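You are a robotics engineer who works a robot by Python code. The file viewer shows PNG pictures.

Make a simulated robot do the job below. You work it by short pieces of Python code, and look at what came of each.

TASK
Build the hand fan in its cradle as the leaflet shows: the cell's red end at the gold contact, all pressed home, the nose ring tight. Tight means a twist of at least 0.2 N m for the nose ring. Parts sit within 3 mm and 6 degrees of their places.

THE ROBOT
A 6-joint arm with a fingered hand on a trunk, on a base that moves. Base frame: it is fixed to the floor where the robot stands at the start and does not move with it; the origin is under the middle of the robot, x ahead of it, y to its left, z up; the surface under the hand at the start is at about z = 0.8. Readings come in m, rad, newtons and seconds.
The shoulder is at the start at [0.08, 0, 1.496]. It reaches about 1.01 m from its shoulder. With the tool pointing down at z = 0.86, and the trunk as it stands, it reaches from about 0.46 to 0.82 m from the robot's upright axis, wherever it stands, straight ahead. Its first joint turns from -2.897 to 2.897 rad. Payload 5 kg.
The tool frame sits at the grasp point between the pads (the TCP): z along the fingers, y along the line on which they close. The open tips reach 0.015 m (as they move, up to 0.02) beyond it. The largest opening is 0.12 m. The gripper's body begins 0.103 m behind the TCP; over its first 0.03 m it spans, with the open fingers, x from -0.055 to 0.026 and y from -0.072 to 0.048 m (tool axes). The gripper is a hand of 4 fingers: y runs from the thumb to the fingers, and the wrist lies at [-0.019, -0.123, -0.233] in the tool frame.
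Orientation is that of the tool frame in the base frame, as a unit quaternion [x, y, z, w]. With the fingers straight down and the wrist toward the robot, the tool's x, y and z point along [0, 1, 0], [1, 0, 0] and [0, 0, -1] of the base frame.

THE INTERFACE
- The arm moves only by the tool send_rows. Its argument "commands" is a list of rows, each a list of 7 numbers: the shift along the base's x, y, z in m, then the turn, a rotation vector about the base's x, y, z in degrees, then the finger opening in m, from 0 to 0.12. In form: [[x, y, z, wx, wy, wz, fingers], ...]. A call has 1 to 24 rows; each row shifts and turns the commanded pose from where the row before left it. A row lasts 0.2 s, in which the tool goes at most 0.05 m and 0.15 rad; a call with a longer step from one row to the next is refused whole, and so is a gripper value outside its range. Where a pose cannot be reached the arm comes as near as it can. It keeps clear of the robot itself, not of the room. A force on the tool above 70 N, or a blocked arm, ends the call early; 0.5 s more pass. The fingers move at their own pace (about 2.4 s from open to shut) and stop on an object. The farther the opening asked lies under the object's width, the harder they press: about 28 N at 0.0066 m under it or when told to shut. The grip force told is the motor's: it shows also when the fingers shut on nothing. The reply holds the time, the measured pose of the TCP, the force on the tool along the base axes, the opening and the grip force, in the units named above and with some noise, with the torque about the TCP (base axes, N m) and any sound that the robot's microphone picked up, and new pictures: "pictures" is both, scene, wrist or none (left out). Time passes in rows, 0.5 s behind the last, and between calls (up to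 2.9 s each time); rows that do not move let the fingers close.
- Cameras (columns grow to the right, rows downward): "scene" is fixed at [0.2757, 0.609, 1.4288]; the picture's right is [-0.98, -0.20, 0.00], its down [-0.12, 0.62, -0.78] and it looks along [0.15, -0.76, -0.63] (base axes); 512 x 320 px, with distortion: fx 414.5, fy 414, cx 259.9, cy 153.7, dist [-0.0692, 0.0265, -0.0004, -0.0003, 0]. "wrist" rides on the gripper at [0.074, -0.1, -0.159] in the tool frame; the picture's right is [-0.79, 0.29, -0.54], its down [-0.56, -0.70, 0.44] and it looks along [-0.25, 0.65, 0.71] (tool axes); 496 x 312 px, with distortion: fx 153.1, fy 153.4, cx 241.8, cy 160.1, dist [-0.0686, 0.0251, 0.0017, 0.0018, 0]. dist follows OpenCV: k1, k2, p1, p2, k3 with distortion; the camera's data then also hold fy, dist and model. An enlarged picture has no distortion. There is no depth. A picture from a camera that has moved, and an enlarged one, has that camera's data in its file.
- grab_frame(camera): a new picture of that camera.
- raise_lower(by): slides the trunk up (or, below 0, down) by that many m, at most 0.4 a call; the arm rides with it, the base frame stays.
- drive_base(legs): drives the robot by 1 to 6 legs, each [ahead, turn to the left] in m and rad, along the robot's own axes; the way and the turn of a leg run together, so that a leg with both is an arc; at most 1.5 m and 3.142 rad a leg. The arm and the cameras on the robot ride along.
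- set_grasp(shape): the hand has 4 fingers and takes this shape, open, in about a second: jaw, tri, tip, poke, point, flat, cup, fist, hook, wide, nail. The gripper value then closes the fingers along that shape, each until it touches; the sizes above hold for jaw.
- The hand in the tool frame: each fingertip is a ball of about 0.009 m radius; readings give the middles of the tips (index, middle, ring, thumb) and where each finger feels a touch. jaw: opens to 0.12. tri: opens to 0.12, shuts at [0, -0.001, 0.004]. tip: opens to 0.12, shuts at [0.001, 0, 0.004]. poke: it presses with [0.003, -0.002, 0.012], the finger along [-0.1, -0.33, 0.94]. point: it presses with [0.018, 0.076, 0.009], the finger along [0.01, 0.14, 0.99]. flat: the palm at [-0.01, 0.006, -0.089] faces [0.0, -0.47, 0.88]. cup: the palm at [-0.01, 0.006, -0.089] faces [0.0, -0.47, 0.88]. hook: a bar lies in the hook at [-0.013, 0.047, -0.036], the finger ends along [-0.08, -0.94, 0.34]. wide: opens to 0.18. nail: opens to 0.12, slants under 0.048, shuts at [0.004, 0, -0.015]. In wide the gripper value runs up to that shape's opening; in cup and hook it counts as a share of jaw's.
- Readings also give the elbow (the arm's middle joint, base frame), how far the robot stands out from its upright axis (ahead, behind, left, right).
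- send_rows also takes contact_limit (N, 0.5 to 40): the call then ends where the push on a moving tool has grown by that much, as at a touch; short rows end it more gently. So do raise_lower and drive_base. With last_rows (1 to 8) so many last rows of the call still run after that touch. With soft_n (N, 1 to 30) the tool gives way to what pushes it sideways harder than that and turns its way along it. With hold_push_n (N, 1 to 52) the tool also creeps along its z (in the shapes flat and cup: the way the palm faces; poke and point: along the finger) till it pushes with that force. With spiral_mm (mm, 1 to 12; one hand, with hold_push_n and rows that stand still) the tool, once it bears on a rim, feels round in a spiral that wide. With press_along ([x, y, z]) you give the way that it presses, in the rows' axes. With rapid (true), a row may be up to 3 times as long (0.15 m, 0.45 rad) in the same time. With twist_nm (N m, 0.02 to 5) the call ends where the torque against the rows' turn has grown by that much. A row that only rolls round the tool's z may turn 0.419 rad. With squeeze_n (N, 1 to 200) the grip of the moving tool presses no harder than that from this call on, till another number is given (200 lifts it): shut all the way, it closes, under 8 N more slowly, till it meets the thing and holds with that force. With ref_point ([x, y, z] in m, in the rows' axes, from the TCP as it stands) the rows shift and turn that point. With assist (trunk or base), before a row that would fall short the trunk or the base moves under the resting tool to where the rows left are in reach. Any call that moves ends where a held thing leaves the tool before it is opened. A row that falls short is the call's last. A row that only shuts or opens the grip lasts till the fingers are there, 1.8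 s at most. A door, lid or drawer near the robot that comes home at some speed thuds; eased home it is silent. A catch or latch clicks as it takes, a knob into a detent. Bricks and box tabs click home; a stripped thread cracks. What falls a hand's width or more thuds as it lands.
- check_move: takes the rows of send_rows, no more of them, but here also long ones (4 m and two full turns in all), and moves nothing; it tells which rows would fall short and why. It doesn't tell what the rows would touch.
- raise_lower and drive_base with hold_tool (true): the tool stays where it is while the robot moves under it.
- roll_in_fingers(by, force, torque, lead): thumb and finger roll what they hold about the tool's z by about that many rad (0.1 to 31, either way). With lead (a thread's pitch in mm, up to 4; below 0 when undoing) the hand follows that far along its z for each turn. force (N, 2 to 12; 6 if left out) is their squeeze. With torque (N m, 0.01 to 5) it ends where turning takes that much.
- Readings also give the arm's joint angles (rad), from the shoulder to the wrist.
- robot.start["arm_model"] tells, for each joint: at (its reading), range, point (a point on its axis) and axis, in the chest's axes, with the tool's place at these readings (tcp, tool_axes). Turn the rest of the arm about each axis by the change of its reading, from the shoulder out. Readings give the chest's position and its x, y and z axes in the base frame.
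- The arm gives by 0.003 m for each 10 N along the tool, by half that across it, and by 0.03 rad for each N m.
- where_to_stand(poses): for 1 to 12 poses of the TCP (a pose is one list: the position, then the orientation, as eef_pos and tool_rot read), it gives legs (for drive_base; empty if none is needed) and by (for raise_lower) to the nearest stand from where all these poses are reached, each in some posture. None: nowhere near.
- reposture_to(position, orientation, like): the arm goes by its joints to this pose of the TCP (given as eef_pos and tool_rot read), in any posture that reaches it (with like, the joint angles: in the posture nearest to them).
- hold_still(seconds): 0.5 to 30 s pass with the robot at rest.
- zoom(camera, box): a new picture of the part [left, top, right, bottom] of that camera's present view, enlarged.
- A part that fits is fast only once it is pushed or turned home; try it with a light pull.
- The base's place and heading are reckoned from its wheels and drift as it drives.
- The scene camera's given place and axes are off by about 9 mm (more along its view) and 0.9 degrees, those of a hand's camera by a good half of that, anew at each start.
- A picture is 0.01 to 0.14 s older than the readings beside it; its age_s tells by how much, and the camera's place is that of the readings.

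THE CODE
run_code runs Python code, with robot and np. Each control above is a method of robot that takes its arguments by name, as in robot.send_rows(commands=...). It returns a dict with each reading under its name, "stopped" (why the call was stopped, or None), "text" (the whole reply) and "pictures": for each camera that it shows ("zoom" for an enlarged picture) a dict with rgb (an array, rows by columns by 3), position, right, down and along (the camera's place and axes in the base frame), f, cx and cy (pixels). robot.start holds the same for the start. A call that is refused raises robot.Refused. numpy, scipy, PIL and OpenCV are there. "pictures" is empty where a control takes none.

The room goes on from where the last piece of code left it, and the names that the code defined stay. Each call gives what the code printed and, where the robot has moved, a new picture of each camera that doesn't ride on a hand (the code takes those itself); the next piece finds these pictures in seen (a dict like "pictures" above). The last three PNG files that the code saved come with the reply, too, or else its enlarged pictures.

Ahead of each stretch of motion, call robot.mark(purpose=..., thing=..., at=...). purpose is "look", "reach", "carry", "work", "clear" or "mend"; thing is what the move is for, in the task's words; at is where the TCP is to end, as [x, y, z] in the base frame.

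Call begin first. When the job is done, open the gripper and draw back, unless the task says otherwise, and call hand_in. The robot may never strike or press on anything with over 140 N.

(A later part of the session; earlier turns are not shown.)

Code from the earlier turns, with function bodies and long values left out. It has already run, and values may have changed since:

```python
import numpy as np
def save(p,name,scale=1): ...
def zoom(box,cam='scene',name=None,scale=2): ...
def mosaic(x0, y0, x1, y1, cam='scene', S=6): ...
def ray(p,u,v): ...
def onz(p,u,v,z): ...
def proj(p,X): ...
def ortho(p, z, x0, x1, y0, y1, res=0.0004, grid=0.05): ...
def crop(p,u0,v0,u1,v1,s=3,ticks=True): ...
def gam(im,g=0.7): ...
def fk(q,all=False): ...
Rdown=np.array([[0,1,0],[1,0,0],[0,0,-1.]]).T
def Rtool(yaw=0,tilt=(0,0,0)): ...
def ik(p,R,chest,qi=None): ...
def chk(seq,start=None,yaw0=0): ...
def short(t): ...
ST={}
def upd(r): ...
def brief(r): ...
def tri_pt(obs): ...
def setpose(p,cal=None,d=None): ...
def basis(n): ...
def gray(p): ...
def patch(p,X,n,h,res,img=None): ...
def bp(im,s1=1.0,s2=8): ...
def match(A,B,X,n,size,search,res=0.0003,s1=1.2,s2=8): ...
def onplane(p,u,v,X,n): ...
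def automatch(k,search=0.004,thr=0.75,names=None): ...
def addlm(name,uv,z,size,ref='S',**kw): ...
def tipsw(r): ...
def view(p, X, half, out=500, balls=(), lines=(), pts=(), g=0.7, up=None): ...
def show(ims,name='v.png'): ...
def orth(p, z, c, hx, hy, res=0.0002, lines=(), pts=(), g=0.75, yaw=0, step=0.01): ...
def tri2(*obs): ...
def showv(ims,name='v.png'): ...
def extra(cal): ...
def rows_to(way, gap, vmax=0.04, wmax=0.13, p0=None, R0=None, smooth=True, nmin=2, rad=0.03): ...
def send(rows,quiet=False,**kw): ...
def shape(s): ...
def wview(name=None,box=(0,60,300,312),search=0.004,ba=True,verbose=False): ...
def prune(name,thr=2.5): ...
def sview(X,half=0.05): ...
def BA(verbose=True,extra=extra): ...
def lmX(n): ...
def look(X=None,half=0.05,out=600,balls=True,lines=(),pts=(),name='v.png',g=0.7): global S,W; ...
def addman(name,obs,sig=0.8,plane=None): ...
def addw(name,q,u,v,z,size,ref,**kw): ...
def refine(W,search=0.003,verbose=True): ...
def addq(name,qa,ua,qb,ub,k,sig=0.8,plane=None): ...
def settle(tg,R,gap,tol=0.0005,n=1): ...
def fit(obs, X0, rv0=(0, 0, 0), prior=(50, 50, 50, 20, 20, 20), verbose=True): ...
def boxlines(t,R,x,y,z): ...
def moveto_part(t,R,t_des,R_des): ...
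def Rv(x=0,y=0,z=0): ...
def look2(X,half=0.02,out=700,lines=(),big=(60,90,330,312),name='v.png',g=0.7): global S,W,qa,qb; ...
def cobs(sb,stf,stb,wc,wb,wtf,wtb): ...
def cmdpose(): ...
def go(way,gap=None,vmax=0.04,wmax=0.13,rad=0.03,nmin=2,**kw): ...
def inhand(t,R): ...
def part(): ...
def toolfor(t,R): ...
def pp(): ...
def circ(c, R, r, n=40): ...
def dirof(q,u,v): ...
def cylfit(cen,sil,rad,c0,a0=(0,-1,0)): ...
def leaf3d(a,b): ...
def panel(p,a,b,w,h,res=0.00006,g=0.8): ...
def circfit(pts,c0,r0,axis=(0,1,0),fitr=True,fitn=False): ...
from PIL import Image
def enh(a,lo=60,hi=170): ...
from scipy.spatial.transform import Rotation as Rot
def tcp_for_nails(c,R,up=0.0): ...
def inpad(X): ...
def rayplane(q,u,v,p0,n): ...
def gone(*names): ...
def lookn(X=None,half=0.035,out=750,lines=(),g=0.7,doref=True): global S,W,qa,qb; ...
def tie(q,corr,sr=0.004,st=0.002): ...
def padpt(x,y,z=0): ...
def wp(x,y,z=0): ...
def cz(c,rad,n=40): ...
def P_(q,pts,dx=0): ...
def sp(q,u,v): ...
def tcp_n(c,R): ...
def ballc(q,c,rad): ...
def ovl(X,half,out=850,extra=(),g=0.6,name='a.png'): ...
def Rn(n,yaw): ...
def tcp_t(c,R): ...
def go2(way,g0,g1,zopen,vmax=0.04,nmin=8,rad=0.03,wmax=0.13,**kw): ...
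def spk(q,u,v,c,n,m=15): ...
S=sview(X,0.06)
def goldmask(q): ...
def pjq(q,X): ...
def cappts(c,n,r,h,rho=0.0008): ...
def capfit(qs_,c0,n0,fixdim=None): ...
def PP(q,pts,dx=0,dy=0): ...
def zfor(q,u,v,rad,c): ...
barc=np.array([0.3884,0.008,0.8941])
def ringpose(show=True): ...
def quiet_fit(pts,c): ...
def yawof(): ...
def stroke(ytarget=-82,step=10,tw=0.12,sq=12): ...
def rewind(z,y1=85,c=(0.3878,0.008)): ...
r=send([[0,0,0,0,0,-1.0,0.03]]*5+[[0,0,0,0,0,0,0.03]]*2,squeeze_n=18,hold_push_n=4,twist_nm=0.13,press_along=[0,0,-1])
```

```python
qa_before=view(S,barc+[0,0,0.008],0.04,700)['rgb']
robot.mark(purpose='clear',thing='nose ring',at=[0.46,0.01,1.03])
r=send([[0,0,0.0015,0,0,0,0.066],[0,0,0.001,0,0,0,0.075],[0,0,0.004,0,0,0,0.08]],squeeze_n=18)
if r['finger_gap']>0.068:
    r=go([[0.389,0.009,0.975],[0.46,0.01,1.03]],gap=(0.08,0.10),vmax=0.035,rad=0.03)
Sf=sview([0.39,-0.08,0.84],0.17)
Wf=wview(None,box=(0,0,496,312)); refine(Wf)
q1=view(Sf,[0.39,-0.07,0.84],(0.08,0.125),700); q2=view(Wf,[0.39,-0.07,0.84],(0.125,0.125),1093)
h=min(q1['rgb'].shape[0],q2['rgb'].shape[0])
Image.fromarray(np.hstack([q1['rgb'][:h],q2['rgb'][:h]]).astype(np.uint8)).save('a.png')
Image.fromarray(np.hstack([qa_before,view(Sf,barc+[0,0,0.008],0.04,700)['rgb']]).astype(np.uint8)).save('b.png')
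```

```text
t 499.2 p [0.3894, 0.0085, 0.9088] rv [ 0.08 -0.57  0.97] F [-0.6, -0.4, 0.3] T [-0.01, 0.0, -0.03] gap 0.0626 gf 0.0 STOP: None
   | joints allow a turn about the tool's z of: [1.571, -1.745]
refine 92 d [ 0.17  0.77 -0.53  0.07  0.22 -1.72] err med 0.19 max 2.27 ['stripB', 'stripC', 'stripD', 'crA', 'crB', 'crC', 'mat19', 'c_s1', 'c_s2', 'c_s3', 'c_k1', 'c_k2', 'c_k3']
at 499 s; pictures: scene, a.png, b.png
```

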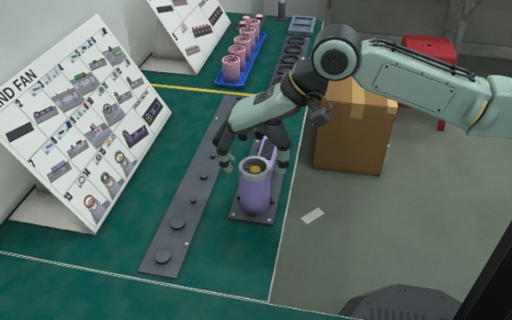

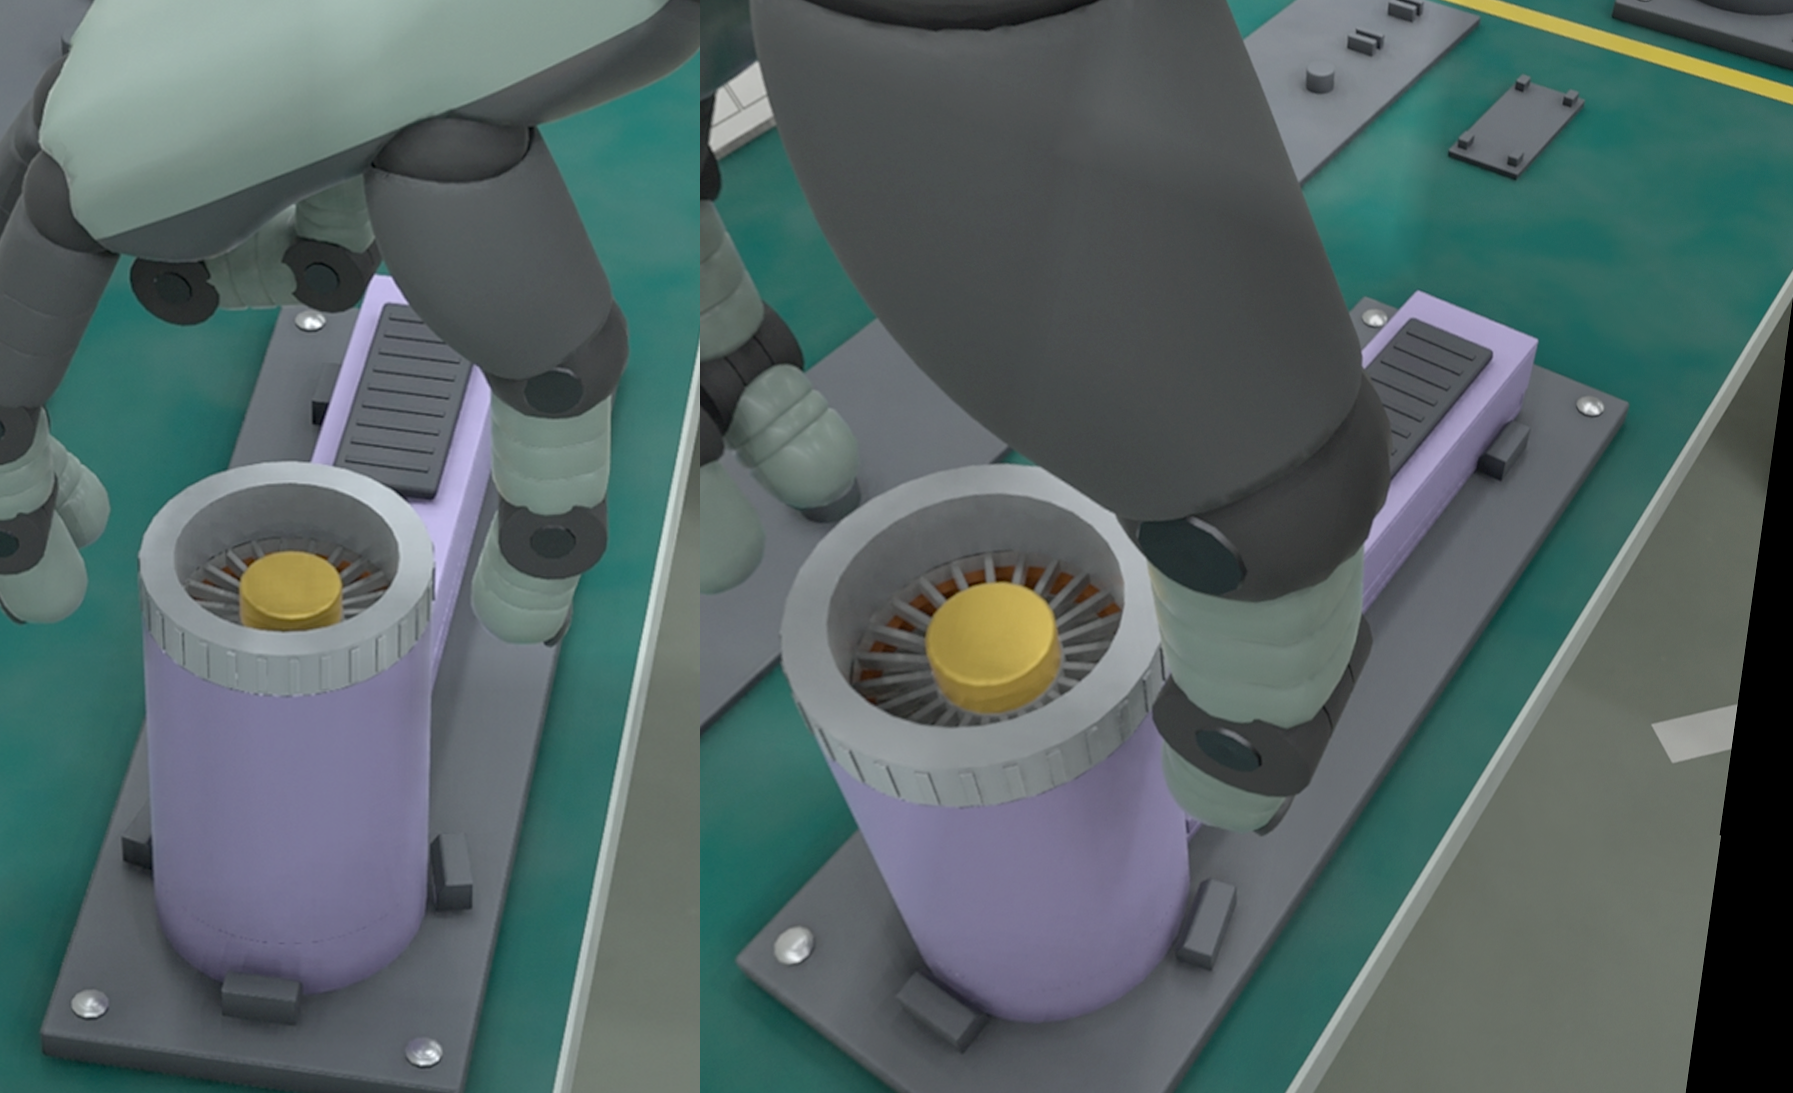

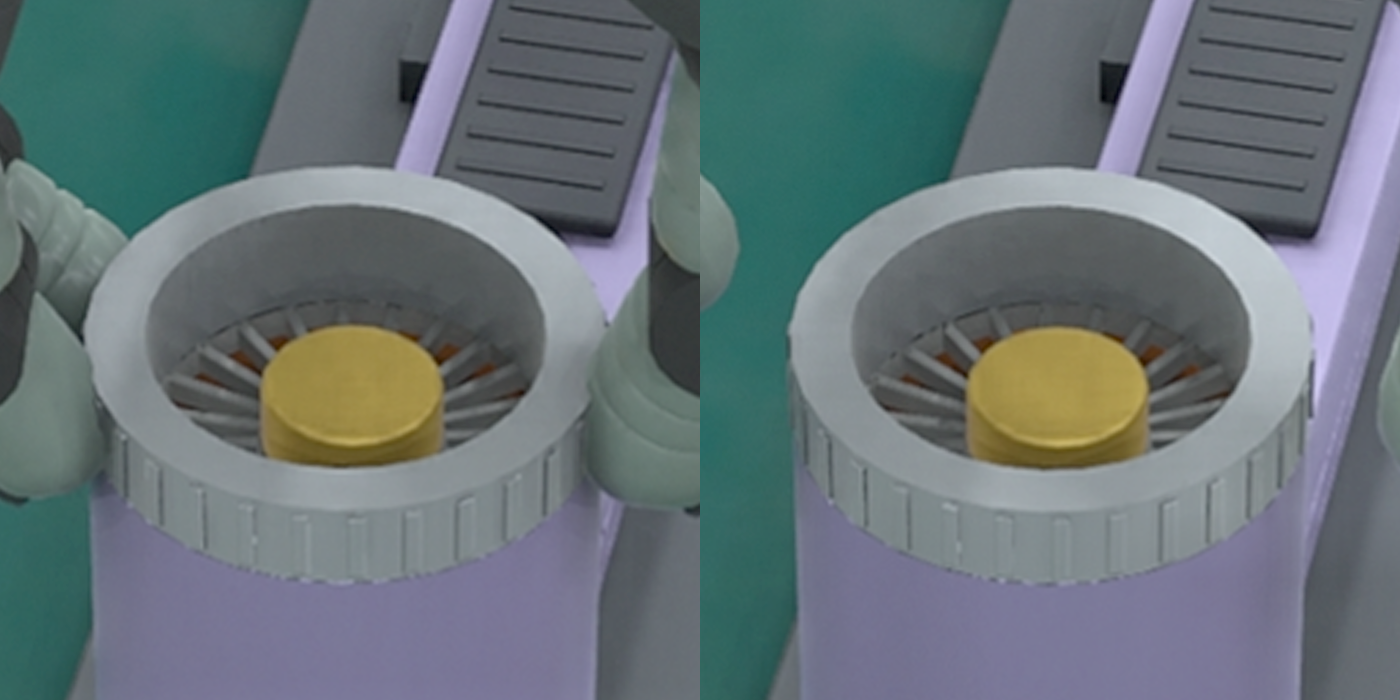

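```python
robot.mark(purpose='clear',thing='nose ring',at=[0.47,-0.07,1.04])
r=go([[0.389,0.008,0.98],[0.47,-0.07,1.04]],gap=(0.08,0.10),vmax=0.035,rad=0.03)
Sf=sview([0.39,-0.08,0.84],0.17)
Wf=wview(None,box=(0,0,496,312)); refine(Wf)
q1=view(Sf,[0.39,-0.07,0.84],(0.08,0.125),700); q2=view(Wf,[0.39,-0.07,0.84],(0.14,0.14),1093,up=np.array([1.,0,0]))
h=min(q1['rgb'].shape[0],q2['rgb'].shape[0])
Image.fromarray(np.hstack([q1['rgb'][:h],q2['rgb'][:h]]).astype(np.uint8)).save('a.png')
z=robot.zoom(camera='scene',box=[125,90,180,152])
im=z['pictures']['zoom']['rgb']; Image.fromarray(im).resize((900,int(900*im.shape[0]/im.shape[1])),Image.BICUBIC).save('b.png')
```

```text
t 501.4 p [0.4701, -0.0703, 1.0414] rv [ 0.   -0.16  0.81] F [0.6, -0.2, 0.4] T [0.0, 0.03, 0.01] gap 0.0992 gf 0.0 STOP: None
   | joints allow a turn about the tool's z of: [1.396, -1.222]
refine 93 d [ 0.21  0.   -0.81  2.16  0.57  2.26] err med 0.24 max 2.95 ['stripA', 'stripB', 'stripC', 'crA', 'crC', 'mat5', 'mat9', 'mat24', 'mat28', 'c_s1', 'c_s2', 'c_s3', 'c_k1', 'c_k2']
at 501 s; pictures: scene, a.png, b.png
```

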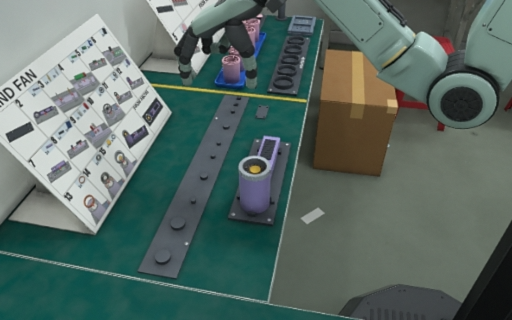

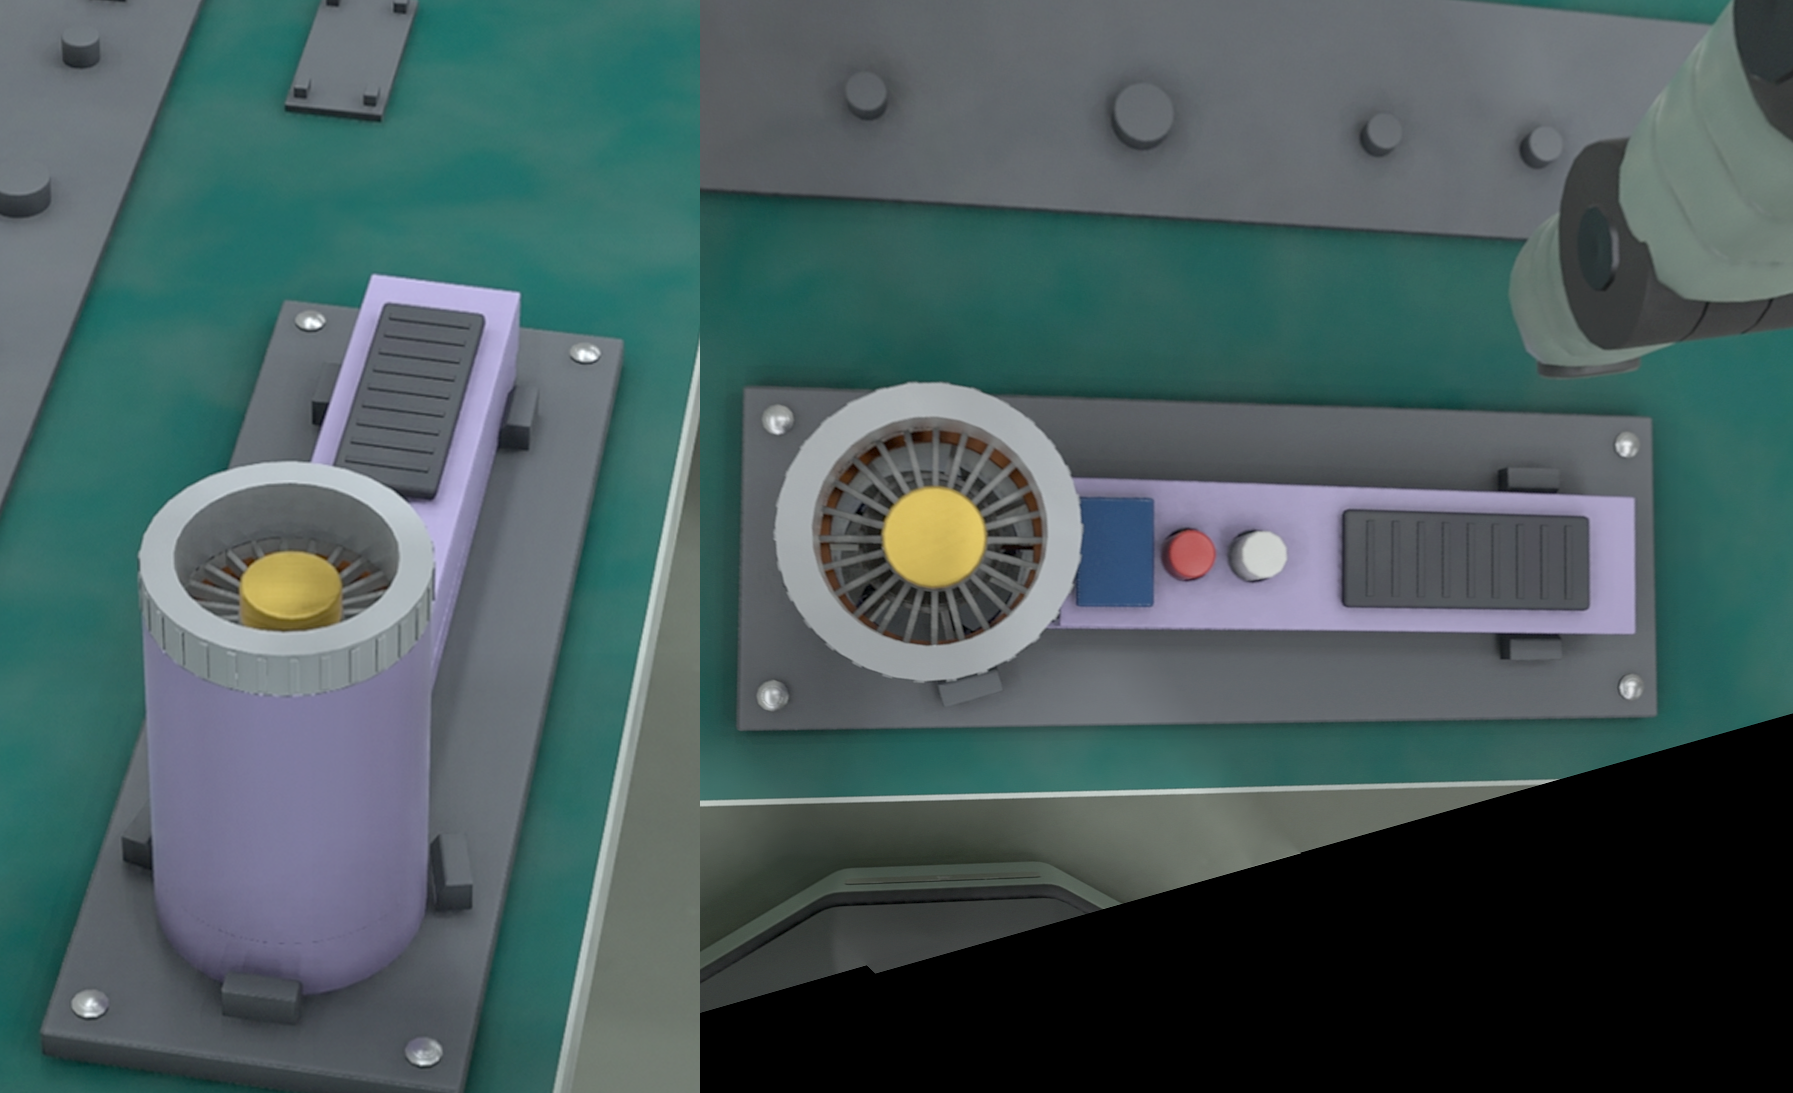

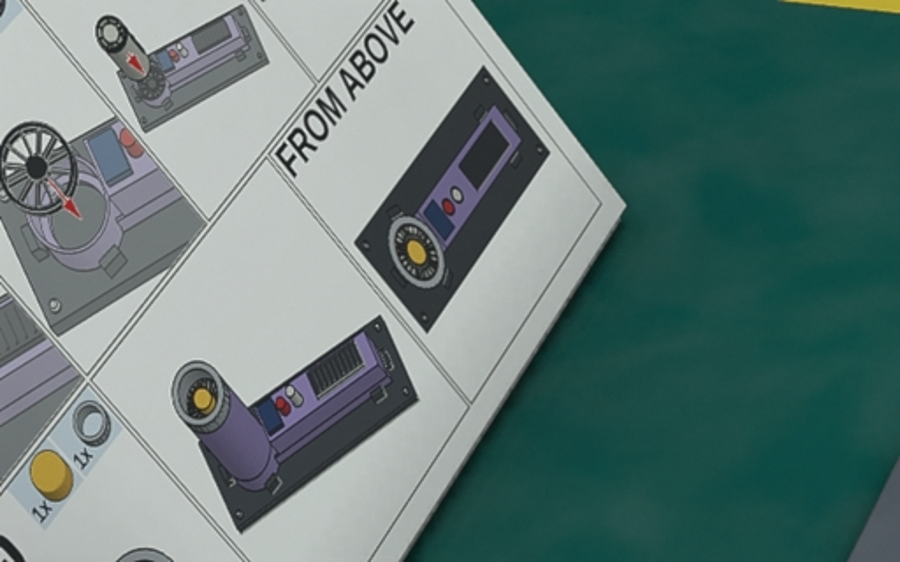

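Request:
hand_in()

```text
Handed in.
```

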